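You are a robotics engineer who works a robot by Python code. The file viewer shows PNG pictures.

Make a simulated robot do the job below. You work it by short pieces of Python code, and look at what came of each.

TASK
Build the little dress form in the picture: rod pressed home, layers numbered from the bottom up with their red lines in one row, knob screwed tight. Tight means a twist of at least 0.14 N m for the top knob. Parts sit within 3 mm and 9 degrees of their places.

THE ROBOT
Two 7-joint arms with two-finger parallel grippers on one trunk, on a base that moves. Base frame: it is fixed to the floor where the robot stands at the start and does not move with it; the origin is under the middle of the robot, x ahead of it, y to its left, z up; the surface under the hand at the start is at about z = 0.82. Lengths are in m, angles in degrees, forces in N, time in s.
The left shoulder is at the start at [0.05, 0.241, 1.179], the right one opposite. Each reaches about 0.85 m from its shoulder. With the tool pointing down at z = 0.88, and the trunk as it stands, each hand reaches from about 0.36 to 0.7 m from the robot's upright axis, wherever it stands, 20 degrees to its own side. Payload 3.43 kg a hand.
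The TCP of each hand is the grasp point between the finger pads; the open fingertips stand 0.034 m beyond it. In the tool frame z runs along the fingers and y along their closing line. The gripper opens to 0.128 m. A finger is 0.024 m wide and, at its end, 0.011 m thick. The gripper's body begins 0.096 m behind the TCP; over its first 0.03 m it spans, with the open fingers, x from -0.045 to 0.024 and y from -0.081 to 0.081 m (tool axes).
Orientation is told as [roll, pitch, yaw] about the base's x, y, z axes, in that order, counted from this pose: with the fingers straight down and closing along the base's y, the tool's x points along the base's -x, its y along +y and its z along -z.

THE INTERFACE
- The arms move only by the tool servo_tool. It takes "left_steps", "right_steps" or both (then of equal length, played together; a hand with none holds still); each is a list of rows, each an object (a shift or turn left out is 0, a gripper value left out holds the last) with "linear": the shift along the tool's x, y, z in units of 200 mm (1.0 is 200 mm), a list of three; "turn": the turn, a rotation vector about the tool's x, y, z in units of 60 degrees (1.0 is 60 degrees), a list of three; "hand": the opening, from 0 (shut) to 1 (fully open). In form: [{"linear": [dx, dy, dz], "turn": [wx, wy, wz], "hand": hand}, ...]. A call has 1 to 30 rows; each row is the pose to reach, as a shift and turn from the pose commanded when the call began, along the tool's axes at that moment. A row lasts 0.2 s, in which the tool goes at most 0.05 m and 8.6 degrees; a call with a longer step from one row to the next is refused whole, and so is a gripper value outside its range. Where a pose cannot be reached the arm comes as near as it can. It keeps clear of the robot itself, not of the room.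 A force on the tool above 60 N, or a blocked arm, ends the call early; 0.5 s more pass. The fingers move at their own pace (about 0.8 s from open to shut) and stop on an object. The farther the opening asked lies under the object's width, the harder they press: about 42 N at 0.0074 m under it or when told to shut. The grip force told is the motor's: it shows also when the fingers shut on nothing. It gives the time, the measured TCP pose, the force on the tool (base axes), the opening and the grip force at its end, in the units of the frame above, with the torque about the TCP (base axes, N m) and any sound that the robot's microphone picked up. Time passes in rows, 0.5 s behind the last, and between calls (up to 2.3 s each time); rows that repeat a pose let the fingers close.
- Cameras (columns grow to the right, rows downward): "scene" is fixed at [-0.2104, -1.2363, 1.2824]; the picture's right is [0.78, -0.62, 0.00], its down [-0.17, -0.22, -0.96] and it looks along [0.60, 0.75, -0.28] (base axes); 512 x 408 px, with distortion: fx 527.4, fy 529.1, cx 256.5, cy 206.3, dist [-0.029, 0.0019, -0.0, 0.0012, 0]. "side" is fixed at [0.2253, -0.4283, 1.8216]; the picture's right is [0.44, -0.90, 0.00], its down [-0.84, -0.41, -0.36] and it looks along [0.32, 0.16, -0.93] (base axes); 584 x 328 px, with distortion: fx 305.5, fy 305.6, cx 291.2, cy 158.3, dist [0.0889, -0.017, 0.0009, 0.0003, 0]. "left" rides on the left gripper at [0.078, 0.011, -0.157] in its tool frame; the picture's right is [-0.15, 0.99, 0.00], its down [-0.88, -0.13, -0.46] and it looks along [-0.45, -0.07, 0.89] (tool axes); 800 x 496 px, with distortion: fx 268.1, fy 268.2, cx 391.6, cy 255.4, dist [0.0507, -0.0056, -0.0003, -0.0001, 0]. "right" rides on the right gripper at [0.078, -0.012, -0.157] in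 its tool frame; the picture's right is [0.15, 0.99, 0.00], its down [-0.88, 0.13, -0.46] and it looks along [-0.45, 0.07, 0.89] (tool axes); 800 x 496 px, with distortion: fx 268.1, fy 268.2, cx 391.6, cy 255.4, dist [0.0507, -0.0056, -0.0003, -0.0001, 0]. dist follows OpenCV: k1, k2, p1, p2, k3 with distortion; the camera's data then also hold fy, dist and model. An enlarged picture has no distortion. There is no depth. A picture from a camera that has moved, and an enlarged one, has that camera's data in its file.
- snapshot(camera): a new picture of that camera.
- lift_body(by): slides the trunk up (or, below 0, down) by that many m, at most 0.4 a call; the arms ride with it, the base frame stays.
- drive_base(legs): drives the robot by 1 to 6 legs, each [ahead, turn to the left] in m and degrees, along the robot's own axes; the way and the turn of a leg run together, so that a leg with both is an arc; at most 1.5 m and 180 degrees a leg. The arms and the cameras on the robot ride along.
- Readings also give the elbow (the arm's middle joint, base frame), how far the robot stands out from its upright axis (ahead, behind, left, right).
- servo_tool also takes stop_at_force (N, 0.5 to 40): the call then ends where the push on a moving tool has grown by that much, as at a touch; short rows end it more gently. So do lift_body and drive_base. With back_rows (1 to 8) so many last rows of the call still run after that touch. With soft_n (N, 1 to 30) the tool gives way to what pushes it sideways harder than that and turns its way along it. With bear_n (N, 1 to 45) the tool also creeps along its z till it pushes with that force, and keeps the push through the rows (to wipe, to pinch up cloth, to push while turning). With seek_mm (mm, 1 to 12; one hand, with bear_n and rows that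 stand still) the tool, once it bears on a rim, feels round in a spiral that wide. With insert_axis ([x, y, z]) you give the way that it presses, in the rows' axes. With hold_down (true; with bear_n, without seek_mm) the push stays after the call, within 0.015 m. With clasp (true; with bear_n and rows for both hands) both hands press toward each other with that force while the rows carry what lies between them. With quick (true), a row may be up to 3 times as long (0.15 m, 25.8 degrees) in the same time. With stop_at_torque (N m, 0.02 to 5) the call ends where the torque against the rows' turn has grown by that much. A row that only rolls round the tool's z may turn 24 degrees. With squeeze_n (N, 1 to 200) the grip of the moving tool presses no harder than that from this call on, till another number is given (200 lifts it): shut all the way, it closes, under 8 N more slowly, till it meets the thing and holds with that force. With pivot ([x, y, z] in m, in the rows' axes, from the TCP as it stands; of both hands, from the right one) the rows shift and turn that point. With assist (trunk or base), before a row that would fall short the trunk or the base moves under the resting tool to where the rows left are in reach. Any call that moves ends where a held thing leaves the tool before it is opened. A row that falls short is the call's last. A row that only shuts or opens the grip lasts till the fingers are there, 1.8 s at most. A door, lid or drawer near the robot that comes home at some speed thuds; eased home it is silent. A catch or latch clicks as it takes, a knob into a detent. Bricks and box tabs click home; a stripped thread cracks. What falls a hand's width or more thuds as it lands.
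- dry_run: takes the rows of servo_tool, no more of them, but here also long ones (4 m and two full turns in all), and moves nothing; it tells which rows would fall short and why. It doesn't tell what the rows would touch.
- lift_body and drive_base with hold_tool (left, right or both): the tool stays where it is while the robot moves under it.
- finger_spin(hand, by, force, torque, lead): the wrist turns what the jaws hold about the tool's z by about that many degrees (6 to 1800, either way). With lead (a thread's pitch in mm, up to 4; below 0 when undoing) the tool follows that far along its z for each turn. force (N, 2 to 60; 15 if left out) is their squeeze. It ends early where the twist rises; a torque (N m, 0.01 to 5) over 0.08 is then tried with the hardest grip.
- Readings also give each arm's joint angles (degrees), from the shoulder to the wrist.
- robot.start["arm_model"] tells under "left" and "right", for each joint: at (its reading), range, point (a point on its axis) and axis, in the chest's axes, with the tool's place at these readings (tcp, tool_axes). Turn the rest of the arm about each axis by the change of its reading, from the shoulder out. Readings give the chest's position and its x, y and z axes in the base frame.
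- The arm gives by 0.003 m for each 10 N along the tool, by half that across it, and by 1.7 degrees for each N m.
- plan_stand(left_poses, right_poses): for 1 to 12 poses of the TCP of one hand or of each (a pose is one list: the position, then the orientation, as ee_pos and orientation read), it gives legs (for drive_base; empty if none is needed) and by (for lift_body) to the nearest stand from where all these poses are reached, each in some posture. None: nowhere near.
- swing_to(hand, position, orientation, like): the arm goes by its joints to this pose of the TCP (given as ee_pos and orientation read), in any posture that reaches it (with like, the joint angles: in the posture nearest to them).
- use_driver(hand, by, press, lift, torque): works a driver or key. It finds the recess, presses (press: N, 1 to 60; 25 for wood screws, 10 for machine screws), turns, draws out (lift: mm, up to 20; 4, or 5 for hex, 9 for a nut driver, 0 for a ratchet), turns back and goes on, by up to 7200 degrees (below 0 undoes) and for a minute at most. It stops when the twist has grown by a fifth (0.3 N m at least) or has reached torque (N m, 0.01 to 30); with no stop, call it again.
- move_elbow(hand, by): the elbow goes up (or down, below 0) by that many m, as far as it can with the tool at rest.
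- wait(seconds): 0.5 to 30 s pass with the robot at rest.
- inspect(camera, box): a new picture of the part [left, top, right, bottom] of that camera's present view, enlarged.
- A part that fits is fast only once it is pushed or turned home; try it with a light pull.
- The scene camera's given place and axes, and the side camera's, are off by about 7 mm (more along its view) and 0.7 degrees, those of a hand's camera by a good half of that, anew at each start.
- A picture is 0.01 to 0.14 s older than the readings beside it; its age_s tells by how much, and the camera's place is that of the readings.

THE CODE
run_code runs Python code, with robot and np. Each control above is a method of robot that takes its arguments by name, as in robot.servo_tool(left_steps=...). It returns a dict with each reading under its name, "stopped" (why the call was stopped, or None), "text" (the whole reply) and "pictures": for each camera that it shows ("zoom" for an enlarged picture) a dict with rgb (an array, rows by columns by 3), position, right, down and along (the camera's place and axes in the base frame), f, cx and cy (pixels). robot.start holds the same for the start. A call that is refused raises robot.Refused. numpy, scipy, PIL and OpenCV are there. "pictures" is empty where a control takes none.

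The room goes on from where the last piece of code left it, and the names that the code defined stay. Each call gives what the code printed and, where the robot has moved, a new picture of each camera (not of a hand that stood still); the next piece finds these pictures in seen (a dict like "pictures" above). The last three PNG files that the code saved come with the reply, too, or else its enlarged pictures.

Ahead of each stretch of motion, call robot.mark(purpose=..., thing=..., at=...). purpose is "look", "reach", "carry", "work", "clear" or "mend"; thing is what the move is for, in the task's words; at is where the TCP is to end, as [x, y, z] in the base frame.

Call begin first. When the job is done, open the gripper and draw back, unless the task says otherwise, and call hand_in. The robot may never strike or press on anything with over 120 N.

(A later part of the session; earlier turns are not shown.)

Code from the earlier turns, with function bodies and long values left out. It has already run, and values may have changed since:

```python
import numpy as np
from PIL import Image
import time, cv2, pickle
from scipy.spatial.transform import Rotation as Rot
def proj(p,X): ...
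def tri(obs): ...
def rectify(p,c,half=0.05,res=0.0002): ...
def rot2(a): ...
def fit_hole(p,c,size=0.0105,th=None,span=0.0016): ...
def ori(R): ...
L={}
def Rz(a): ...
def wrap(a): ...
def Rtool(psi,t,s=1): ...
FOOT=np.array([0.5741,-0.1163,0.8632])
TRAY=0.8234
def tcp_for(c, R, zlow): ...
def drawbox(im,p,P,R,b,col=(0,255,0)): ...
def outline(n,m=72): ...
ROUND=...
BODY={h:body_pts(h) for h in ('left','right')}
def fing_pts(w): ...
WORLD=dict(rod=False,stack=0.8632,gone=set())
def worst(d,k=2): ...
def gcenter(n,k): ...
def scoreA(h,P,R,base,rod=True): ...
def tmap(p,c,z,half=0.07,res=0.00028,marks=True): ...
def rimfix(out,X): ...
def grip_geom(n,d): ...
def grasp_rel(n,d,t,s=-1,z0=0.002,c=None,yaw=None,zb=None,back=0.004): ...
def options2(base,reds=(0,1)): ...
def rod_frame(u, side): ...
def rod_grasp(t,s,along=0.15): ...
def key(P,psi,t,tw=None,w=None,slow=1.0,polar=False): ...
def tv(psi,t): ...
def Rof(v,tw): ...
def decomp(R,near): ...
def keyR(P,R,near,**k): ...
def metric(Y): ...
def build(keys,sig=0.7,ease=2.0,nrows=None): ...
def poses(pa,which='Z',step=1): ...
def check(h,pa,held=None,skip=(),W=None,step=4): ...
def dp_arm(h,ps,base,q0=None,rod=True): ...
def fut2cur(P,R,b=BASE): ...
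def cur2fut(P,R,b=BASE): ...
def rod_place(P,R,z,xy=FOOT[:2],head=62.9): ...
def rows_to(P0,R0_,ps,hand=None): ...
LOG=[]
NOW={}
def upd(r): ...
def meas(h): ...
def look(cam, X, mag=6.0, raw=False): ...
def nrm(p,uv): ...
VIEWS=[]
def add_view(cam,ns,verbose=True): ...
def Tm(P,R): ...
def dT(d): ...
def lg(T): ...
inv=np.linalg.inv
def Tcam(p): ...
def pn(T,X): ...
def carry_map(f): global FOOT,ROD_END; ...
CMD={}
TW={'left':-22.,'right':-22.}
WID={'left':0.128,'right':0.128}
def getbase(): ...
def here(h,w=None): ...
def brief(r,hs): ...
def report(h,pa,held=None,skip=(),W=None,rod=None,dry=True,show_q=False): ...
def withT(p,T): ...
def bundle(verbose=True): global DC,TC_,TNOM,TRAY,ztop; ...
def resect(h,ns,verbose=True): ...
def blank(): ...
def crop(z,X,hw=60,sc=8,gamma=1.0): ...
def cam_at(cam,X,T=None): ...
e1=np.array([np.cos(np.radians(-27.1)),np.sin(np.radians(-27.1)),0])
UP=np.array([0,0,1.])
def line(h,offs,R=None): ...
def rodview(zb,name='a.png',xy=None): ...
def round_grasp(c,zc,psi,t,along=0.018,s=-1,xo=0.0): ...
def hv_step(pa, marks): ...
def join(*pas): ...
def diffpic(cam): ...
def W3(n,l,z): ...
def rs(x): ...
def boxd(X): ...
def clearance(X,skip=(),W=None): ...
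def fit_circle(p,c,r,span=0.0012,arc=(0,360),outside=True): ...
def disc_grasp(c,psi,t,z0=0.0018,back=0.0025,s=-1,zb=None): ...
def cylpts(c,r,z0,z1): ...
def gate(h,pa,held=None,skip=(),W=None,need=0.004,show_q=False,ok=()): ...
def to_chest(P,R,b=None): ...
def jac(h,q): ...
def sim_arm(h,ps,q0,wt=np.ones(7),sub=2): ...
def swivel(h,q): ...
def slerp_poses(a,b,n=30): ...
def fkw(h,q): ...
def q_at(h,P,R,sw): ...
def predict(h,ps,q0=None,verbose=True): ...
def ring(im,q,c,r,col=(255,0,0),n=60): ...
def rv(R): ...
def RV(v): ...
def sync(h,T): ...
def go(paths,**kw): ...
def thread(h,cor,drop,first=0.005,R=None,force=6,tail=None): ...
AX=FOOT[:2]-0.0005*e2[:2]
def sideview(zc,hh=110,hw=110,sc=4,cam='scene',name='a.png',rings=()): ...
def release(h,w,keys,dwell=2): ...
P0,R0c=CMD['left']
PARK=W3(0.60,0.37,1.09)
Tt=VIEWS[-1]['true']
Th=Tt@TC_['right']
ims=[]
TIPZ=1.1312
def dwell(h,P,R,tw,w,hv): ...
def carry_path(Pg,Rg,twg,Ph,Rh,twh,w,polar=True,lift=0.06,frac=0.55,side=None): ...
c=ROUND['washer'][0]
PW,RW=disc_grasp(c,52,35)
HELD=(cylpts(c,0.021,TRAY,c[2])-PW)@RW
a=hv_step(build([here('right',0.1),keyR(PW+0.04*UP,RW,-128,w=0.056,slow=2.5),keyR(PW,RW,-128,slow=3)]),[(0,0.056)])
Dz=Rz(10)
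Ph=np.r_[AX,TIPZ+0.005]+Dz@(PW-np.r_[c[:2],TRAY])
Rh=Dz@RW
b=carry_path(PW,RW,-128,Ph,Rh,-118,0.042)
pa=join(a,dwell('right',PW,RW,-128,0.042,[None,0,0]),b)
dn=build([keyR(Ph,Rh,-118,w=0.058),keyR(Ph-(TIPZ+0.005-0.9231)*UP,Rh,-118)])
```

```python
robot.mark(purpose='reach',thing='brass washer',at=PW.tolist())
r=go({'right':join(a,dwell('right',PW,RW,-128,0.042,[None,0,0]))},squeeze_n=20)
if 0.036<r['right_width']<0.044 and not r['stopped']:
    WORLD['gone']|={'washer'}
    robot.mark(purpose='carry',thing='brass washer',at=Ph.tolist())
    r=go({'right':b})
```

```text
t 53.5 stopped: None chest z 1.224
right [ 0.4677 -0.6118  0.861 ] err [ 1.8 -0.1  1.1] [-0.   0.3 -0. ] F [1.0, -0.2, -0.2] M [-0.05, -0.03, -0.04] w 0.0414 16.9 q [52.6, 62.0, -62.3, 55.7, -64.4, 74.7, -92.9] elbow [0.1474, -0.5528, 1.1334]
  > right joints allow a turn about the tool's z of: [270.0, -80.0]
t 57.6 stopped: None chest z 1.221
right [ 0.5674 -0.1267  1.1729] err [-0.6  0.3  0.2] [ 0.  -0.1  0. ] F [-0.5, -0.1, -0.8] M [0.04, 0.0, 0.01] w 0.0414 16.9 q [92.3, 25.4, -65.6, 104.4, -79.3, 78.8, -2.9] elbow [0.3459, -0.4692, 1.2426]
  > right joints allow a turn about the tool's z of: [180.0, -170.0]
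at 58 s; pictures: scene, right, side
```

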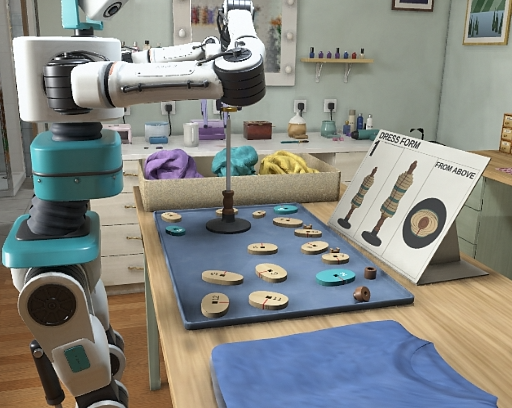

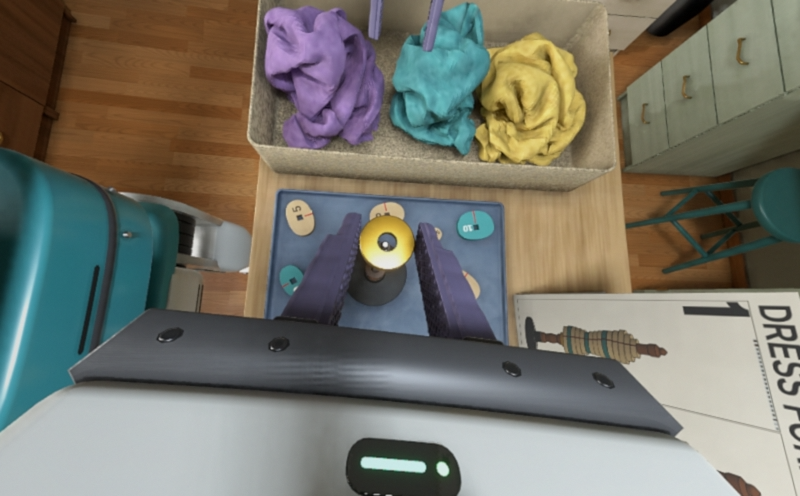

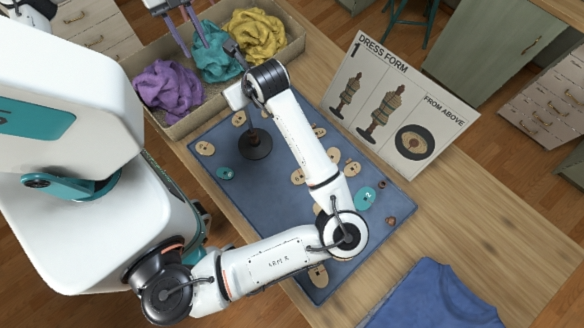

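```python
c=ROUND['knob'][0]-[0,0,0.015]
ims=[crop(look(cam,c),c,(150,150) if cam=='scene' else (100,100),4 if cam=='scene' else 6,0.8)['rgb'] for cam in ('scene','side')]
Image.fromarray(np.hstack(ims)).resize((1800,900)).save('a.png')
for n in (2,11,3,7):
    z=look('scene',L[n]['c']); cc,th,size,_=fit_hole(z,L[n]['c']); print(n,((cc-L[n]['c'])*1000).round(1),round((np.degrees(th)-L[n]['yaw']+45)%90-45,1))
print(LOG[-2]['text'])
```

```text
2 [-0. -0.  0.] 0.1
11 [-0.1  0.1  0. ] 0.6
3 [-0.1  0.2  0. ] -0.3
7 [-0.1 -0.1  0. ] -0.4
time: 53.5
left_ee_pos: [0.6944, 0.1254, 1.0919]
left_orientation: [-0.1, -32.1, -120.1]
left_ft_force: [-0.9, 0.3, 0.1]
left_mean force: [0.04, -0.03, -0.09]
left_moment: [0.01, -0.02, -0.03]
left_width: 0.0504
left_gripper_force: 0.0
left_joint angles: [98.1, 72.0, -87.9, 91.3, -55.9, 92.1, 105.2]
left_elbow: [0.5213, 0.415, 1.2417]
right_ee_pos: [0.4677, -0.6118, 0.861]
right_orientation: [-0.3, 34.8, -128.2]
right_ft_force: [1.0, -0.2, -0.2]
right_mean force: [0.66, -4.57, 21.34]
right_moment: [-0.05, -0.03, -0.04]
right_width: 0.0414
right_gripper_force: 16.9
right_joint angles: [52.6, 62.0, -62.3, 55.7, -64.4, 74.7, -92.9]
right_elbow: [0.1474, -0.5528, 1.1334]
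right joints allow a turn about the tool's z of: [270.0, -80.0]
trunk travel left (down, up): [-0.395, 0.006]
robot x, y, heading: [0.1723, -0.0129, -22.4]
stands out: [0.556, 0.28, 0.587, 0.628]
chest position: [0.1705, -0.0121, 1.224]
chest axes: [[0.925, -0.3799, -0.0002], [0.3799, 0.925, -0.0001], [0.0002, 0.0, 1.0]]
at 58 s; pictures: a.png
```

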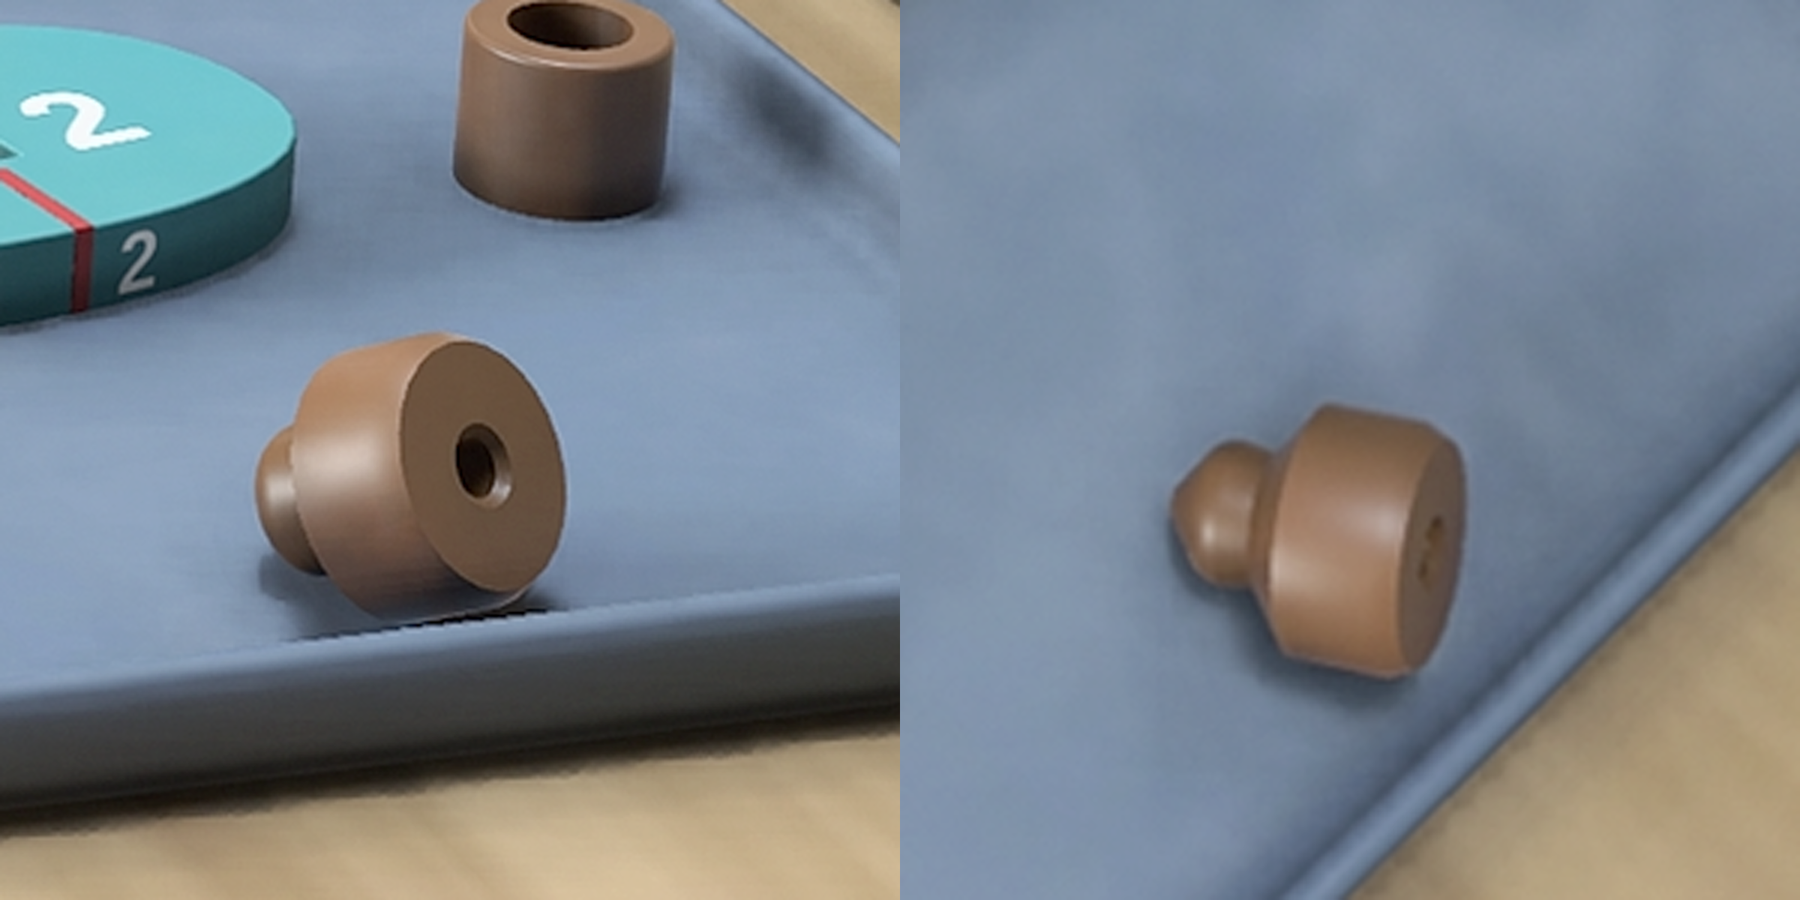

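```python
ROUND['knob']=(np.array([0.533,-0.628,0.856]),0.024)
Tt=resect('right',[5,10,6,8]); Th=Tt@TC_['right']; print(Tt[:3,3])
top0=Tt[:3,3]+Tt[:3,:3]@(RW.T@(ROUND['washer'][0]-PW)); print('expected',top0)
zr=cam_at('right',top0,Th); zs=look('scene',top0); zl=cam_at('left',top0)
cw,rw,e=fit_circle(zr,top0,0.0074,0.002); print(cw,rw,e)
tip=np.r_[FOOT[:2],TIPZ]
q=crop(zr,top0,200,3,0.8); im=q['rgb']; ring(im,q,cw,rw); ring(im,q,cw,0.0205); ring(im,q,tip,0.002,(0,255,0),20)
q2=crop(zs,tip,75,8,0.7); im2=q2['rgb']; ring(im2,q2,cw,0.0208); ring(im2,q2,cw-0.0094*UP,0.0208); ring(im2,q2,tip,0.002,(0,255,0),20); drawbox(im2,q2,tip-0.2992*UP,Rz(-27.1),((-0.005,0.005),(-0.005,0.005),(0,0.278)),(255,255,0))
Image.fromarray(np.hstack([im,im2])).resize((1800,900)).save('a.png')
```

```text
resect [5, 10, 6] res 0.3 true-cmd [-0.5 -0.5 -0.1] [ 0.1  -0.26  0.04]
[ 0.56758161 -0.12752762  1.17264667]
expected [ 0.57341231 -0.11672833  1.1455455 ]
[ 0.57360469 -0.11642865  1.1455455 ] 0.0074736391170071755 0.021010048071296635
at 58 s; pictures: a.png
```

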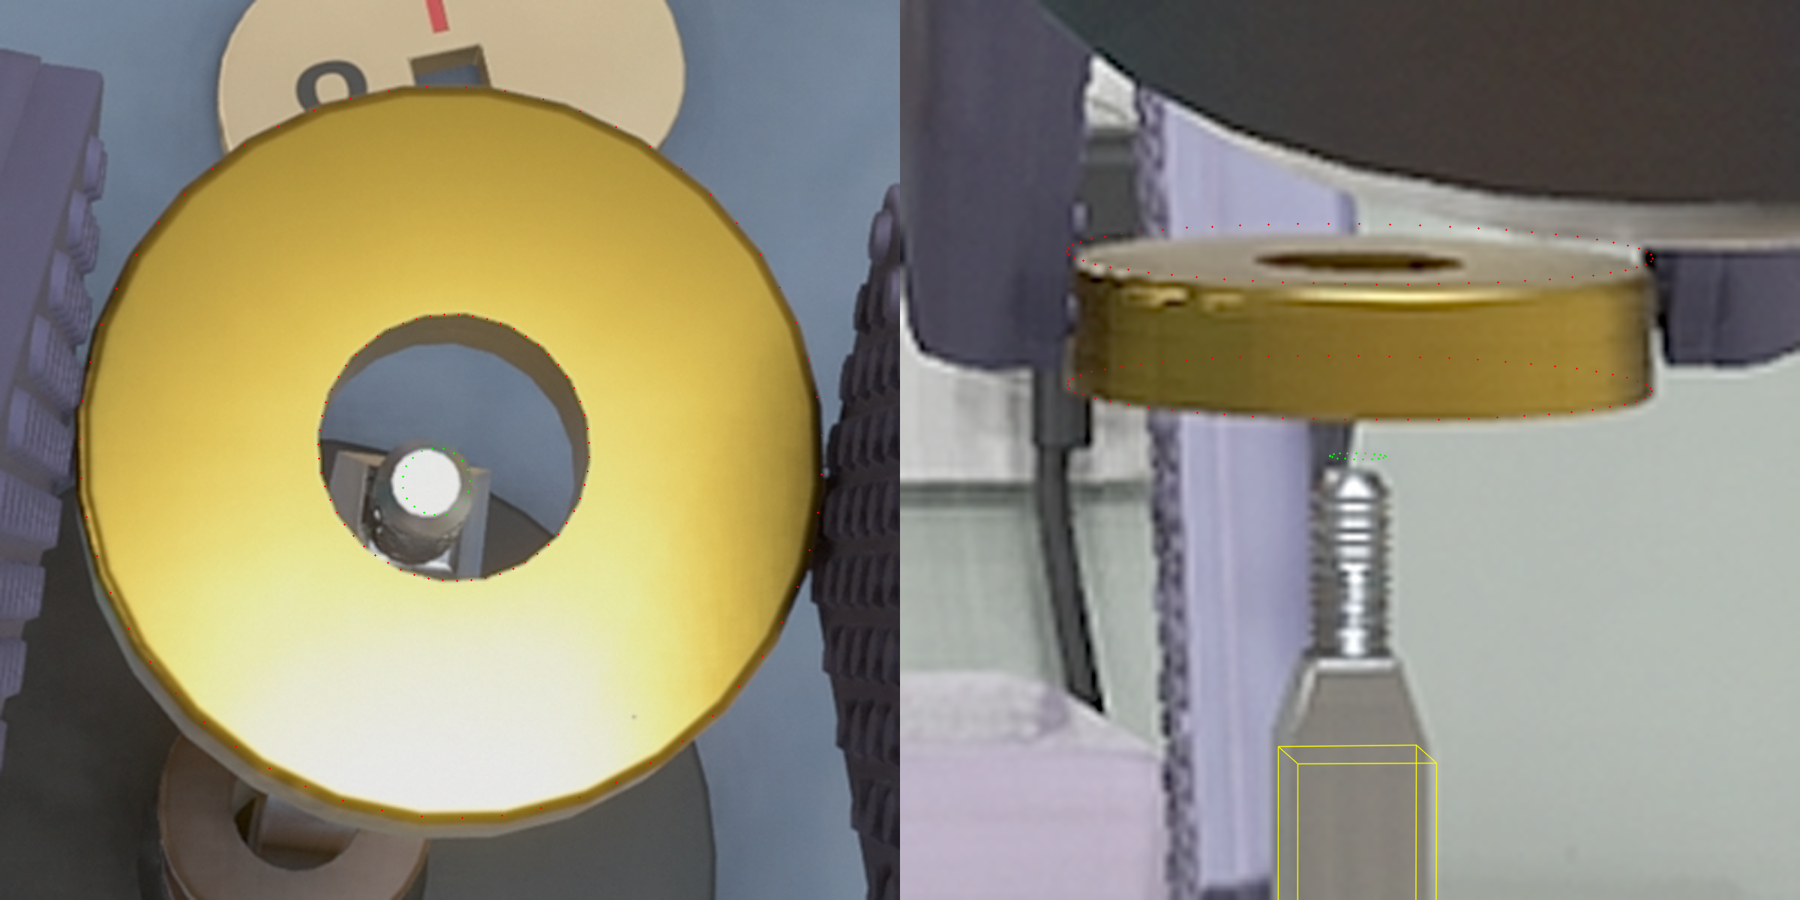

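```python
TIPZ=1.1303; WORLD['rodtop']=TIPZ+0.001
ct,rt,e=fit_circle(zr,np.r_[FOOT[:2]-0.0005*e1[:2],TIPZ],0.002,0.0006,outside=False); print('tip',ct,rt,e)
AX=ct[:2].copy(); cor=np.r_[ct[:2]-cw[:2],0]; drop=(cw[2]-0.0098)-0.9232+0.0015; print(cor,drop)
sync('right',Tt); zc0=CMD['right'][0][2]
robot.mark(purpose='carry',thing='brass washer',at=(CMD['right'][0]+cor-drop*UP).tolist())
r=thread('right',cor,drop); print('went down',zc0-NOW['right_ee_pos'][2])
Tt=resect('right',[5,10,6,8,15,1]); print(Tt[:3,3])
sideview(0.92,100,130,6,rings=[(0.9232,0.0208),(0.9327,0.0208)]);
```

```text
tip [ 0.57340182 -0.11552555  1.1303    ] 0.0020096405980124547 0.01978449244993577
[-0.00020287  0.0009031   0.        ] 0.2140455033404422
t 66.9 stopped: None chest z 1.221
right [ 0.5673 -0.1259  0.9611] err [-0.1  0.7  2.5] [ 0.1 -0.2  0.1] F [0.2, -0.3, 1.1] M [-0.03, -0.03, -0.01] w 0.0414 16.8 q [70.0, 29.7, -79.6, 109.3, -101.7, 60.8, -8.2] elbow [0.3166, -0.4784, 1.1296]
  > right joints allow a turn about the tool's z of: [210.0, -160.0]
went down 0.211546672243364
resect [5, 10, 6, 15, 1] res 1.5 true-cmd [1.1 0.  1.7] [ 0.12 -0.26  0.04]
[ 0.56845099 -0.12660104  0.96034606]
at 67 s; pictures: scene, right, side, a.png
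```

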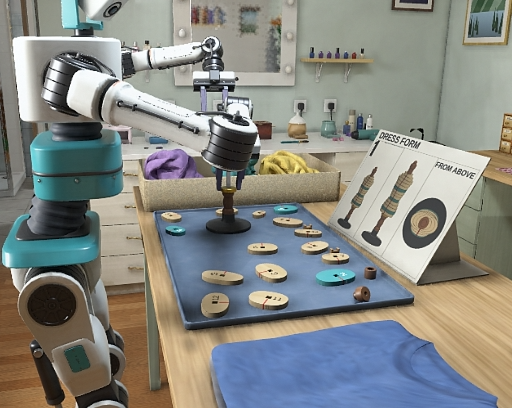

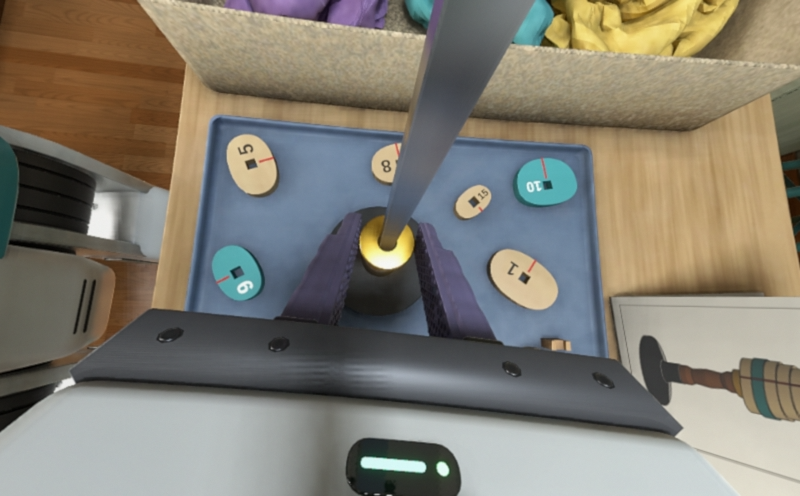

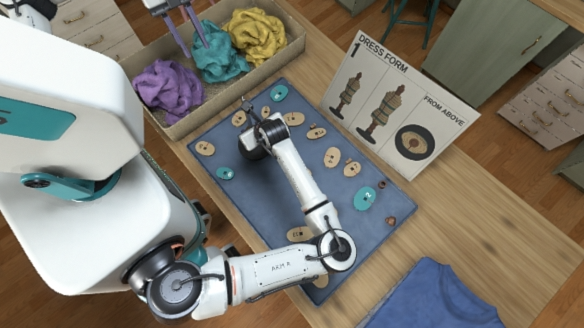

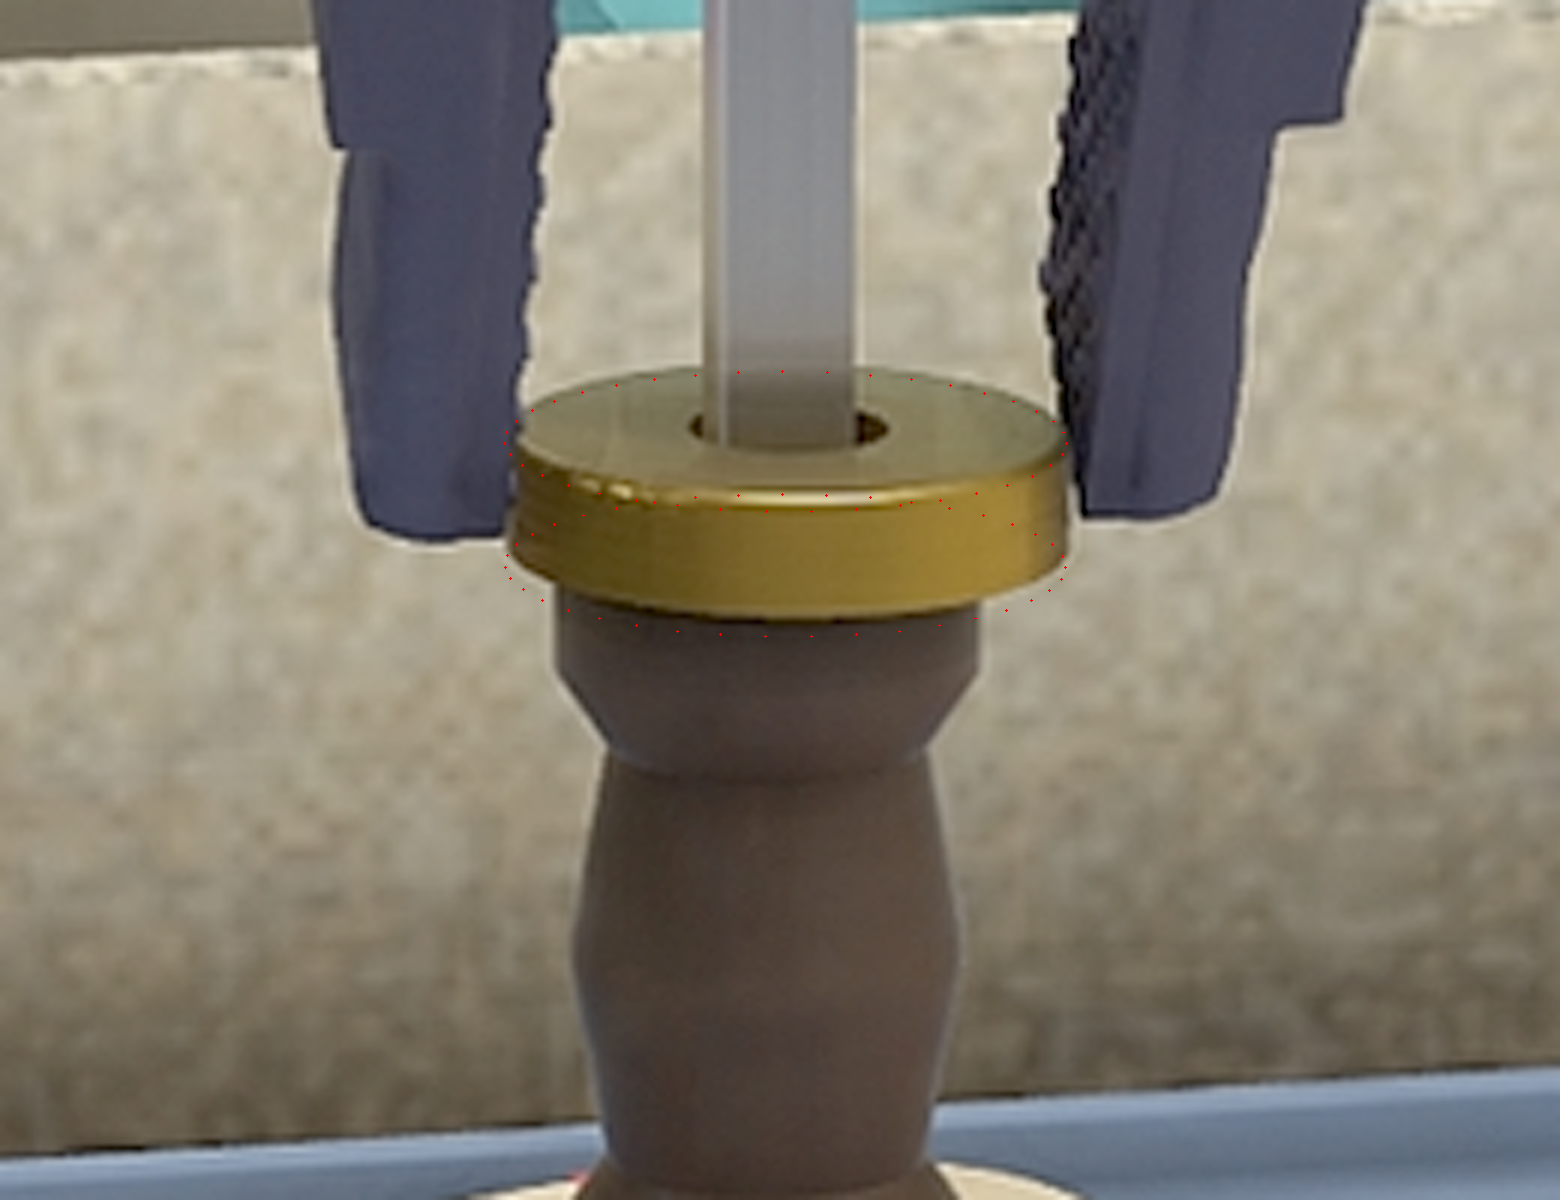

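```python
RED=-27.1; STACK0=0.9333; WORLD['stack']=STACK0
def seat(n): return STACK0+0.011*(n-1)
def layer_pts(n,c,yaw,zb,m=24):
    o=outline(n,m)@rot2(np.radians(yaw)).T+c[:2]; return np.vstack([np.c_[o,np.full(m,z)] for z in (zb,zb+0.011)])
def lerpkey(k1,k3,f,P,polar):
    if polar:
        dtw=k3['tw']-k1['tw']; dps=dtw+float(wrap(k3['psi']-k1['psi']-dtw)); return key(P,k1['psi']+f*dps,k1['t']+f*(k3['t']-k1['t']),k1['tw']+f*dtw,polar=True)
    v=tv(k1['psi'],k1['t'])*(1-f)+f*tv(k3['psi'],k3['t']); return key(P,np.degrees(np.arctan2(v[0],-v[1])),np.linalg.norm(v),k1['tw']+f*(k3['tw']-k1['tw']))
def around(k1,k3,rmin,zarc=0.0,way=0,polar=False,m=6):
    a=k1['P'][:2]-AX; b=k3['P'][:2]-AX; ta,tb=np.arctan2(a[1],a[0]),np.arctan2(b[1],b[0]); dth=np.radians(float(wrap(np.degrees(tb-ta))))
    if way: dth-=np.sign(dth)*2*np.pi
    ks=[]
    for f in np.linspace(0,1,m+1)[1:-1]:
        P=k1['P']*(1-f)+k3['P']*f; d=P[:2]-AX
        if np.linalg.norm(d)<rmin or way or abs(dth)>2:
            r=max(np.linalg.norm(a)*(1-f)+np.linalg.norm(b)*f,rmin*min(1,0.6+2*min(f,1-f))); th=ta+f*dth; P[:2]=AX+r*np.array([np.cos(th),np.sin(th)])
        P[2]+=zarc*np.sin(np.pi*f); ks.append(lerpkey(k1,k3,f,P,polar))
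    return ks
def reach_path(h,Phov,R,tw,w,retreat,wrel,rmin=0.11,zarc=0.0,way=0,polar=False,back=0.075):
    k0=here(h,wrel); ks=[k0]
    if retreat:
        hz=np.array([np.cos(np.radians(k0['psi'])),np.sin(np.radians(k0['psi'])),0]); ks.append(dict(k0,P=k0['P']-back*hz+0.04*UP,slow=1.3))
    k3=keyR(Phov+0.035*UP,R,tw,w=w,polar=polar); ks+=around(ks[-1],k3,rmin,zarc,way,polar)+[k3,keyR(Phov,R,tw,slow=1.5)]
    pa=build(ks,sig=0.6); Z=pa['Z']; i=int(np.argmax(np.linalg.norm(Z[:,:2]-Z[0,:2],axis=1)>0.08)) if retreat else 0
    hv_step(pa,[(i,w)])
    if retreat:
        a=line(h,[0*UP]*2); a['hv']=[wrel/0.128,None]; a['Y']=a['Y'][-1:].copy(); a['Y'][:,6]=wrel; pa=join(a,pa)
    return pa
def minc(d,ign=('tray',)): return min([v for k,v in d.items() if k not in ign]+[1])
def cycle(h,n,d,t,s,tw,dps,retreat,wrel,polar=True,gap=0.007):
    Pg,Rg,w=grasp_rel(n,d,t,s); Wp=dict(WORLD,stack=seat(n)); tw=decomp(Rg,tw)[2]
    cf=minc(clearance(fing_pts(w)@Rg.T+Pg,(n,),Wp)); gap=float(np.clip(cf*0.55,0.002,gap)); wo=min(w+2*gap,0.128)
    Phov=Pg+0.03*UP; best=None
    for kw in (dict(),dict(polar=True),dict(rmin=0.15),dict(rmin=0.15,polar=True),dict(rmin=0.15,zarc=0.08),dict(rmin=0.19,zarc=0.05,polar=True)):
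        a=reach_path(h,Phov,Rg,tw,wo,retreat,wrel,**kw); qa,oa=predict(h,poses(a),verbose=False)
        if oa['margin']<-8: ca=-1
        else:
            a2=dict(a,Y=a['Y'][14:] if retreat else a['Y']); ca=minc(check(h,a2,W=Wp,step=8),('tray',n,'foot') if retreat else ('tray',n))
        sc=min(oa['margin'],15)+min(ca*1000,12)*2+min(oa['arm_rod']*1000-85,0)-0.3*len(a['Z'])
        if best is None or sc>best[0]: best=(sc,a,qa,oa,ca)
        if oa['margin']>=12 and ca>=0.01 and oa['arm_rod']>0.085: break
    _,a,qa,oa,ca=best
    Dz=Rz(dps); c=L[n]['c']; Ph=np.r_[AX,TIPZ+0.005]+Dz@(Pg-np.r_[c[:2],TRAY]); Rh=Dz@Rg; held=(layer_pts(n,c,L[n]['yaw'],TRAY)-Pg)@Rg
    b=carry_path(Pg,Rg,tw,Ph,Rh,tw+dps,w,polar); dn=build([keyR(Ph,Rh,tw+dps,w=w+0.012),keyR(Ph-(TIPZ+0.005-seat(n))*UP,Rh,tw+dps)])
    qb,ob=predict(h,[(Pg,Rg)]+poses(b)+poses(dn),qa[-1],verbose=False)
    cb=check(h,b,held,(n,),Wp,step=8); cd=check(h,dn,None,('stack','foot'),Wp,step=8); cd.pop('tray',0)
    dv=np.linalg.norm
    return dict(h=h,n=n,d=d,t=t,s=s,tw=tw,dps=dps,polar=polar,w=w,wo=wo,Pg=Pg,Rg=Rg,Ph=Ph,Rh=Rh,a=a,b=b,held=held,oa=oa,ob=ob,ca=ca,cf=cf,cb=cb,cd=cd)
def summ(c): return '%s d%d t%d s%d tw%.0f dps%.0f pol%d rows %d+%d | reach m%d j%d clr %.0f rod %.3f| fing %.1f | carry m%d j%d rod %.3f %s| down %s sw %d q %s'%(c['h'],c['d'],c['t'],c['s'],c['tw'],c['dps'],c['polar'],len(c['a']['Z']),len(c['b']['Z']),c['oa']['margin'],c['oa']['joint'],c['ca']*1000,c['oa']['arm_rod'],c['cf']*1000,c['ob']['margin'],c['ob']['joint'],c['ob']['arm_rod'],worst({k:v for k,v in c['cb'].items() if k!='tray'},2),worst(c['cd'],1),c['ob']['sw'],c['ob']['q'])
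def candidates(n,hands=('left','right'),ss=(-1,),top=8,maxdu=0.0075):
    out=[]; Wp=dict(WORLD,stack=seat(n)); H_=TIPZ-seat(n)
    for d in range(0,360,5):
        w,vc,u1,u2=grip_geom(n,d); du=abs(u1-u2)
        if du>maxdu: continue
        for s in ss:
          for t in (10,20,25,30,35):
            if H_>0.115 and t<(20 if s<0 else 30): continue
            if s<0 and H_>0.18 and t<35: continue
            P,R,w=grasp_rel(n,d,t,s); cf=None
            for h in hands:
                m1,q1=scoreA(h,P,R,getbase())
                if q1 is None or np.sort(m1)[-3]<6: continue
                R2=Rtool(RED+d,t,s); m2,q2=scoreA(h,tcp_for(AX,R2,1.14),R2,getbase(),False); m3,_=scoreA(h,tcp_for(AX,R2,seat(n)),R2,getbase(),False)
                sc=min(np.sort(m1)[-3],np.sort(m2)[-3],np.sort(m3)[-3])
                if sc<6 or abs(q2[m2.argmax(),6]-q1[m1.argmax(),6])>230: continue
                if cf is None: cf=minc(clearance(fing_pts(w)@R.T+P,(n,),Wp))*1000; cb=minc(clearance(BODY[h]@R.T+P,(n,),Wp))*1000
                if cf<3.5 or cb<10: continue
                out.append((round(min(sc,26)-1200*du-2*max(0,9-cf)-0.1*abs(t-22),1),h,d,t,s,round(q1[m1.argmax(),6]),round(q2[m2.argmax(),6]),round(cf,1)))
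    out.sort(reverse=True); res=[]; cnt={}
    for o in out:
        k=(o[1],round(o[2]/45),o[4]); cnt[k]=cnt.get(k,0)+1
        if cnt[k]<=2: res.append(o)
    return res[:top]
def plan(n,hands=('right',),ss=(-1,),top=5,retreat=True,wrel=None,maxdu=0.0075):
    cs=[]
    for sc,h,d,t,s,j7a,j7b,cf in candidates(n,hands,ss,top,maxdu):
        sg=1 if h=='left' else -1; tw0=TW[h]+sg*(j7a-NOW[h+'_joint angles'][6]); dps=float(wrap(RED-L[n]['yaw'])); dps+=360*round((sg*(j7b-j7a)-dps)/360)
        for polar in (True,False):
            c=cycle(h,n,d,t,s,tw0,dps,retreat,wrel or WID[h],polar); c['static']=sc; cs.append(c); print(len(cs)-1,sc,summ(c))
            if c['ob']['margin']>=14: break
    return cs
sync('right',Tt); t0=time.time(); CS=plan(1,wrel=0.058); print(time.time()-t0)
```

```text
0 18.0 right d5 t35 s-1 tw-141 dps-61 pol1 rows 12+14 | reach m28 j4 clr 22 rod 0.149| fing 20.5 | carry m0 j6 rod 0.147 [('held-rod', 15.5), ('cradle1', 20.5)]| down [('rod', 23.3)] sw 86 q [82, 1, -95, 113, -132, 101, 109]
1 18.0 right d5 t35 s-1 tw-141 dps-61 pol0 rows 12+14 | reach m28 j4 clr 22 rod 0.149| fing 20.5 | carry m2 j6 rod 0.148 [('held-rod', 15.8), ('cradle1', 20.5)]| down [('rod', 23.3)] sw 89 q [84, 1, -97, 113, -131, 99, 111]
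2 16.8 right d0 t35 s-1 tw-146 dps-61 pol1 rows 12+14 | reach m28 j4 clr 22 rod 0.149| fing 18.0 | carry m-5 j6 rod 0.137 [('held-rod', 15.5), ('cradle1', 18.0)]| down [('rod', 22.7)] sw 84 q [80, -1, -94, 110, -133, 105, 112]
3 16.8 right d0 t35 s-1 tw-146 dps-61 pol0 rows 12+14 | reach m28 j4 clr 22 rod 0.149| fing 18.0 | carry m-2 j6 rod 0.140 [('held-rod', 15.8), ('cradle1', 18.0)]| down [('rod', 22.7)] sw 87 q [82, -1, -95, 110, -131, 103, 113]
4 13.7 right d355 t35 s-1 tw-151 dps-61 pol1 rows 12+14 | reach m28 j4 clr 22 rod 0.149| fing 14.8 | carry m-9 j6 rod 0.127 [('rod', 14.6), ('cradle1', 14.8)]| down [('rod', 23.3)] sw 81 q [78, -3, -92, 108, -133, 109, 115]
5 13.7 right d355 t35 s-1 tw-151 dps-61 pol0 rows 12+14 | reach m28 j4 clr 22 rod 0.149| fing 14.8 | carry m-7 j6 rod 0.130 [('cradle1', 14.8), ('held-rod', 15.8)]| down [('rod', 23.3)] sw 84 q [80, -3, -94, 108, -131, 107, 116]
6 8.0 right d350 t35 s-1 tw-156 dps-61 pol1 rows 12+14 | reach m28 j4 clr 22 rod 0.140| fing 11.8 | carry m-13 j6 rod 0.118 [('rod', 8.6), ('cradle1', 11.8)]| down [('rod', 24.8)] sw 79 q [76, -5, -91, 105, -134, 112, 117]
7 8.0 right d350 t35 s-1 tw-156 dps-61 pol0 rows 12+14 | reach m28 j4 clr 22 rod 0.140| fing 11.8 | carry m-11 j6 rod 0.120 [('cradle1', 11.8), ('held-rod', 15.8)]| down [('rod', 24.8)] sw 82 q [79, -5, -93, 105, -131, 111, 119]
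1.2396416664123535
at 67 s; pictures: none, as the robot has not moved
```

```python
def dry_cycle(c):
    h=c['h']; ps=poses(c['a'])[::2]+[(c['Pg'],c['Rg'])]+poses(c['b'])[::2]+[(c['Ph'],c['Rh']),(c['Ph']-(TIPZ+0.005-seat(c['n']))*UP,c['Rh'])]
    while len(ps)>30: ps=ps[:-3:2]+ps[-3:]
    return robot.dry_run(**{h+'_steps':rows_to(*CMD[h],ps)})['text']
print(dry_cycle(CS[1]))
for d in (10,15):
    print(d,np.round(np.array(grip_geom(1,d))*1000,1))
    for t in (33,35):
        c=cycle('right',1,d,t,-1,-136,CS[1]['dps'],True,0.058,False); print(summ(c),dry_cycle(c))
print(candidates(1,('left',),(-1,1)), candidates(1,('right',),(1,)))
blank()
```

```text
every row is in reach
10 [83.8  0.1  1.4 -2.5]
right d10 t33 s-1 tw-136 dps-61 pol0 rows 12+14 | reach m28 j4 clr 22 rod 0.149| fing 23.5 | carry m7 j6 rod 0.147 [('held-rod', 15.8), ('cradle1', 23.5)]| down [('rod', 19.4)] sw 91 q [86, 4, -97, 115, -128, 94, 106] every row is in reach
right d10 t35 s-1 tw-136 dps-61 pol0 rows 12+14 | reach m28 j4 clr 22 rod 0.149| fing 22.2 | carry m6 j6 rod 0.152 [('held-rod', 15.8), ('cradle1', 22.2)]| down [('rod', 24.8)] sw 91 q [86, 3, -98, 116, -131, 96, 108] every row is in reach
15 [83.3  0.1  2.9 -4.4]
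right d15 t33 s-1 tw-131 dps-61 pol0 rows 12+14 | reach m28 j4 clr 22 rod 0.149| fing 25.3 | carry m11 j6 rod 0.151 [('held-rod', 15.8), ('cradle1', 25.3)]| down [('rod', 20.8)] sw 92 q [87, 6, -98, 117, -129, 91, 103] every row is in reach
right d15 t35 s-1 tw-131 dps-61 pol0 rows 12+14 | reach m28 j4 clr 22 rod 0.149| fing 23.9 | carry m11 j6 rod 0.157 [('held-rod', 15.7), ('cradle1', 23.9)]| down [('rod', 26.4)] sw 92 q [87, 6, -99, 118, -131, 92, 104] every row is in reach
[(np.float64(-1.7), 'left', 195, 30, 1, 82, 57, np.float64(28.3))] [(np.float64(16.5), 'right', 10, 35, 1, 145, -81, np.float64(22.2)), (np.float64(15.4), 'right', 15, 35, 1, 142, -85, np.float64(23.9)), (np.float64(13.7), 'right', 355, 35, 1, -153, -69, np.float64(14.8)), (np.float64(11.2), 'right', 350, 30, 1, -150, -69, np.float64(14.1))]
at 67 s; pictures: scene, side
```

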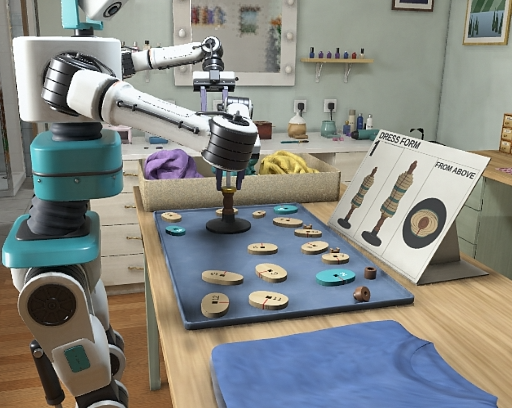

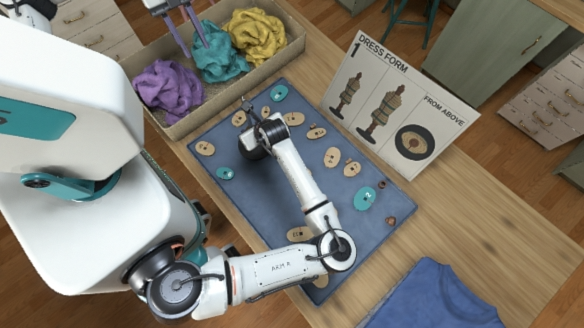

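```python
def do_reach(c,what_left=None):
    h=c['h']; assert c['ca']>0.004 and go({h:c['a']},dry=True)=='every row is in reach'
    robot.mark(purpose='reach',thing='layer %d'%c['n'],at=c['Pg'].tolist())
    return go({h:c['a']},squeeze_n=200)
def known(): return [n for n in L if n not in WORLD['gone']]
def near_known(h,k=6,X=None):
    P,R=CMD[h]; T=Tm(P,R)@TC_[h]; out=[]
    for n in known():
        v=(L[n]['c']-T[:3,3])@T[:3,:3]
        if v[2]>0.05 and abs(v[0]/v[2])<1.25 and -0.85<v[1]/v[2]<0.25: out.append((np.linalg.norm(v),n))
    return [n for _,n in sorted(out)[:k]]
def survey(c,name='a.png'):
    h,n=c['h'],c['n']; T=resect(h,near_known(h)); sync(h,T)
    z=cam_at(h,L[n]['c'],T@TC_[h]); cc,th,size,cor=fit_hole(z,L[n]['c']); dth=(np.degrees(th)-L[n]['yaw']+45)%90-45
    print('layer',n,'offset',((cc-L[n]['c'])*1000).round(1),'dyaw',round(dth,2),'size',round(size*1000,2),'width',NOW[h+'_width'],'wanted',round(c['wo'],4))
    c['T']=T; c['seen']=(cc,L[n]['yaw']+dth,size)
    p=withT(robot.inspect(camera=h,box=[270,130,510,300])['pictures']['zoom'],T@TC_[h]); im=p['rgb'].copy()
    for sy in (-1,1): drawbox(im,p,c['Pg'],c['Rg'],((-0.012,0.012),(sy*c['wo']/2,sy*(c['wo']/2+0.011)),(0.034,0.034)),(255,255,0))
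    for a in proj(p,layer_pts(n,cc,c['seen'][1],TRAY,60)[60:]): cv2.circle(im,(int(a[0]),int(a[1])),1,(255,0,0),-1)
    Image.fromarray(im).save(name)
C=cycle('right',1,10,34,-1,-136,CS[1]['dps'],True,0.058,False); print(summ(C))
r=do_reach(C); survey(C)
```

```text
right d10 t34 s-1 tw-136 dps-61 pol0 rows 12+14 | reach m28 j4 clr 22 rod 0.149| fing 22.9 | carry m7 j6 rod 0.150 [('held-rod', 15.8), ('cradle1', 22.9)]| down [('rod', 22.0)] sw 91 q [86, 3, -98, 115, -130, 95, 107]
t 70.1 stopped: None chest z 1.2224
right [ 0.7078 -0.2032  0.8891] err [-1.7  1.3 -1.2] [0. 0. 0.] F [0.5, -0.2, -0.6] M [0.02, 0.0, 0.0] w 0.0977 0.2 q [67.3, 19.3, -79.9, 74.7, -102.5, 53.5, -15.8] elbow [0.3477, -0.438, 1.1124]
  > right joints allow a turn about the tool's z of: [220.0, -150.0]
resect [1, 15, 10, 8] res 0.7 true-cmd [-1.9  1.  -1.9] [-0.08 -0.07 -0.04]
layer 1 offset [0. 0. 0.] dyaw -0.78 size 10.79 width 0.0977 wanted 0.0978
at 70 s; pictures: scene, right, side, a.png
```

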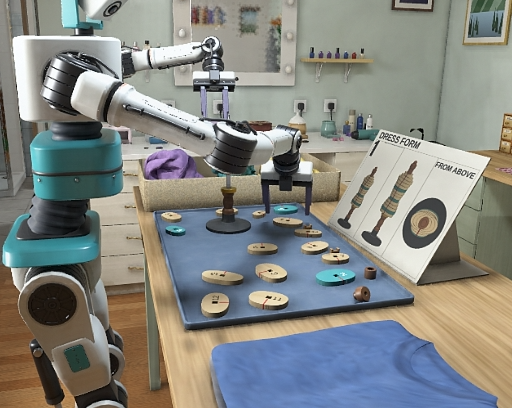

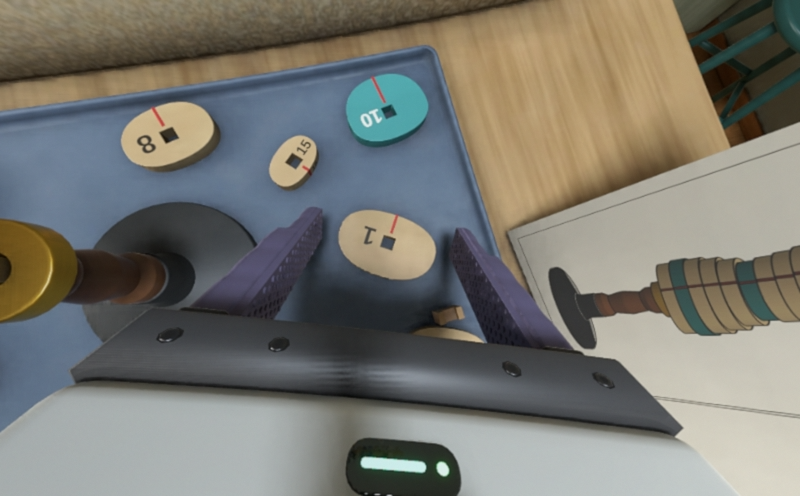

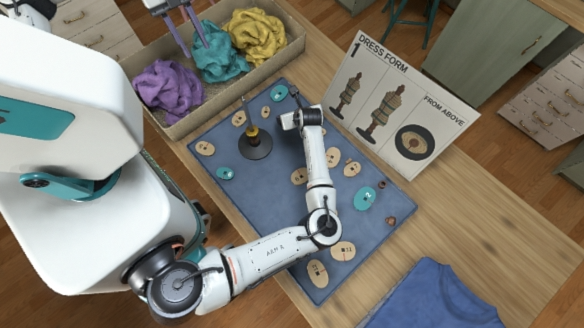

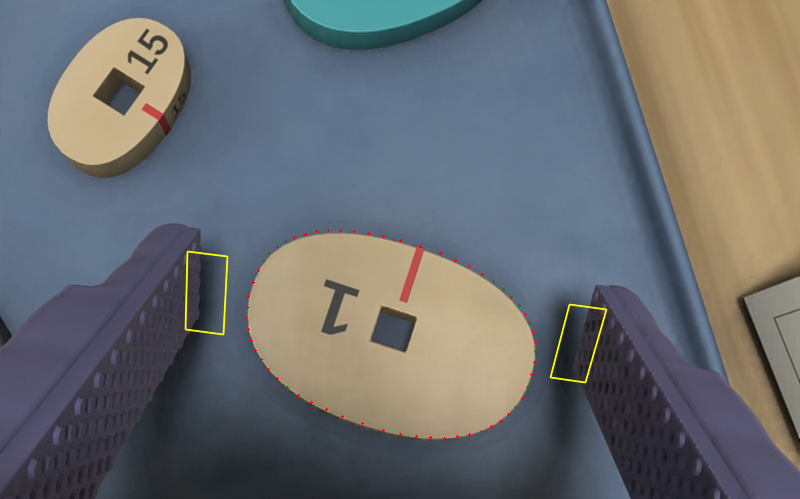

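```python
def do_pick(c,sq=20):
    h,n=c['h'],c['n']; assert abs(NOW[h+'_width']-c['wo'])<0.0015
    cc,yaw,size=c['seen']; assert np.linalg.norm(cc-L[n]['c'])<0.002
    a=build([here(h),keyR(c['Pg']+0.014*UP,c['Rg'],c['tw'],slow=3),keyR(c['Pg'],c['Rg'],c['tw'],slow=4)]); a['hv']=[None]*len(a['Z'])
    robot.mark(purpose='reach',thing='layer %d'%n,at=c['Pg'].tolist())
    r=go({h:join(a,dwell(h,c['Pg'],c['Rg'],c['tw'],c['w'],[None,0,0]))},squeeze_n=sq)
    mf=r.get(h+'_mean force'); print('mean force',mf)
    ok=abs(r[h+'_width']-c['w'])<0.004 and not r['stopped'] and np.linalg.norm(mf)<5
    WORLD['gone']|={n}
    Tg=resect(h,near_known(h,5)); c['Tg']=Tg
    c['hole']=inv(Tg)@Tm(L[n]['c'],Rz(yaw))
    z=cam_at(h,L[n]['c'],Tg@TC_[h]); c2,th,size,_=fit_hole(z,L[n]['c']); dth=(np.degrees(th)-yaw+45)%90-45
    print('moved by grip',((c2-L[n]['c'])*1000).round(1),round(dth,1)); c['hole']=inv(Tg)@Tm(c2,Rz(yaw+dth))
    return ok
def do_carry(c):
    h,n=c['h'],c['n']; Tg=c['Tg']; sync(h,Tg)
    Th=Tm(np.r_[AX,TIPZ+0.005+0.011],Rz(RED))@inv(c['hole']); Ph,Rh=Th[:3,3],Th[:3,:3]
    b=carry_path(CMD[h][0],CMD[h][1],TW[h],Ph,Rh,TW[h]+c['dps'],c['w'],c['polar'],**c.get('ckw',{}))
    cb=check(h,b,c['held'],(n,),dict(WORLD,stack=seat(n)),step=8); d=go({h:b},dry=True); print(len(b['Z']),worst(cb,3),d)
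    assert d=='every row is in reach' and minc(cb,('tray','rim','held-rim','held-cradle0','held-cradle1'))>0.004
    robot.mark(purpose='carry',thing='layer %d'%n,at=Ph.tolist())
    return go({h:b})
def find_tip(z,guess):
    res=0.0001; im=rectify(z,guess,0.004,res).mean(-1).astype(np.float32); n=im.shape[0]; yy,xx=np.mgrid[:61,:61]; rr=np.hypot(yy-30,xx-30)*res
    gx,gy=cv2.Sobel(im,cv2.CV_32F,1,0),cv2.Sobel(im,cv2.CV_32F,0,1); ringm=np.exp(-((rr-0.002)/0.00015)**2)
    s=np.abs(cv2.filter2D(gx,-1,(ringm*(xx-30)/np.maximum(rr/res,1)).astype(np.float32))+cv2.filter2D(gy,-1,(ringm*(yy-30)/np.maximum(rr/res,1)).astype(np.float32)))
    Y,X=np.mgrid[:n,:n]; s[np.hypot(Y-n/2,X-n/2)*res>0.0022]=0; k=np.unravel_index(s.argmax(),s.shape)
    return np.array(guess)-np.array([(k[0]-n/2)*res,(k[1]-n/2)*res,0]),s.max()
def align(c,name='a.png'):
    h,n=c['h'],c['n']; T=resect(h,near_known(h,5)); sync(h,T); Hh=T@c['hole']; c0=Hh[:3,3]
    z=cam_at(h,c0,T@TC_[h]); cc,th,size,cor=fit_hole(z,c0); yaw=RED+(np.degrees(th)-RED+45)%90-45
    tip,sc=find_tip(z,np.r_[AX,TIPZ]); c['al']=(cc,yaw,tip)
    print('hole',cc.round(4),'vs expected',((cc-c0)*1000).round(1),'yaw',round(yaw,1),'size',round(size*1000,2),'| tip-AX',((tip[:2]-AX)*1000).round(1),round(sc),'| tip-hole',((tip[:2]-cc[:2])*1000).round(1))
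    q=crop(z,cc,(220,170),2,0.8); im=q['rgb']; drawbox(im,q,cc,Rz(yaw),((-size/2,size/2),(-size/2,size/2),(0,0)),(255,0,0)); ring(im,q,tip,0.002,(0,255,0),20)
    a,b=proj(q,[cc+0.008*e1,cc+0.03*e1]).astype(int); cv2.line(im,tuple(a.tolist()),tuple(b.tolist()),(0,0,255),1)
    X=np.r_[AX,TIPZ+0.004]; q2=crop(look('scene',X),X,(130,85),4,0.7); im2=q2['rgb']
    for a in proj(q2,layer_pts(n,cc,yaw,cc[2]-0.011,60)): cv2.circle(im2,(int(a[0]),int(a[1])),1,(255,0,0),-1)
    Image.fromarray(np.hstack([im,im2])).save(name)
if do_pick(C): r=do_carry(C); align(C)
```

```text
t 73.2 stopped: None chest z 1.2224
right [ 0.7107 -0.2044  0.8604] err [1.2 0.1 0.1] [-0.2 -0.   0. ] F [0.2, 0.2, 0.4] M [-0.02, 0.01, -0.02] w 0.0815 20.6 q [65.0, 17.9, -80.5, 70.8, -102.6, 50.9, -18.8] elbow [0.3519, -0.4275, 1.0991]
  > right joints allow a turn about the tool's z of: [220.0, -150.0]
mean force [-0.16, -0.01, 0.16]
resect [15, 10, 8] res 0.5 true-cmd [ 1.3 -0.6 -0. ] [-0.09 -0.03  0.  ]
moved by grip [ 1.1 -0.8  0. ] 0.1
14 [('tray', 2.0), ('held-rod', 15.7), ('cradle1', 22.9)] every row is in reach
t 75.1 stopped: stopped in row 8 (right hand): the held thing left the tool; the commanded pose is now the measured one chest z 1.2221
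right [ 0.686  -0.1921  1.0428] err [0. 0. 0.] [0. 0. 0.] F [-0.7, -0.7, 0.3] M [0.04, -0.02, -0.02] w 0.0579 0.0 q [84.4, 19.8, -78.2, 91.6, -108.1, 72.8, 27.2] elbow [0.3655, -0.4472, 1.1954]
  > right joints allow a turn about the tool's z of: [180.0, -200.0]
  > stopped in row 8 (right hand): the held thing left the tool; the commanded pose is now the measured one
resect [15, 10, 8] res 0.7 true-cmd [ 1.  -0.9 -1.1] [ 0.87 -0.31 16.2 ]
hole [ 0.7004 -0.1889  1.0148] vs expected [ 1. -1.  0.] yaw -54.1 size 11.0 | tip-AX [4. 4.] 0 | tip-hole [-123.    77.4]
at 78 s; pictures: scene, right, side, a.png
```

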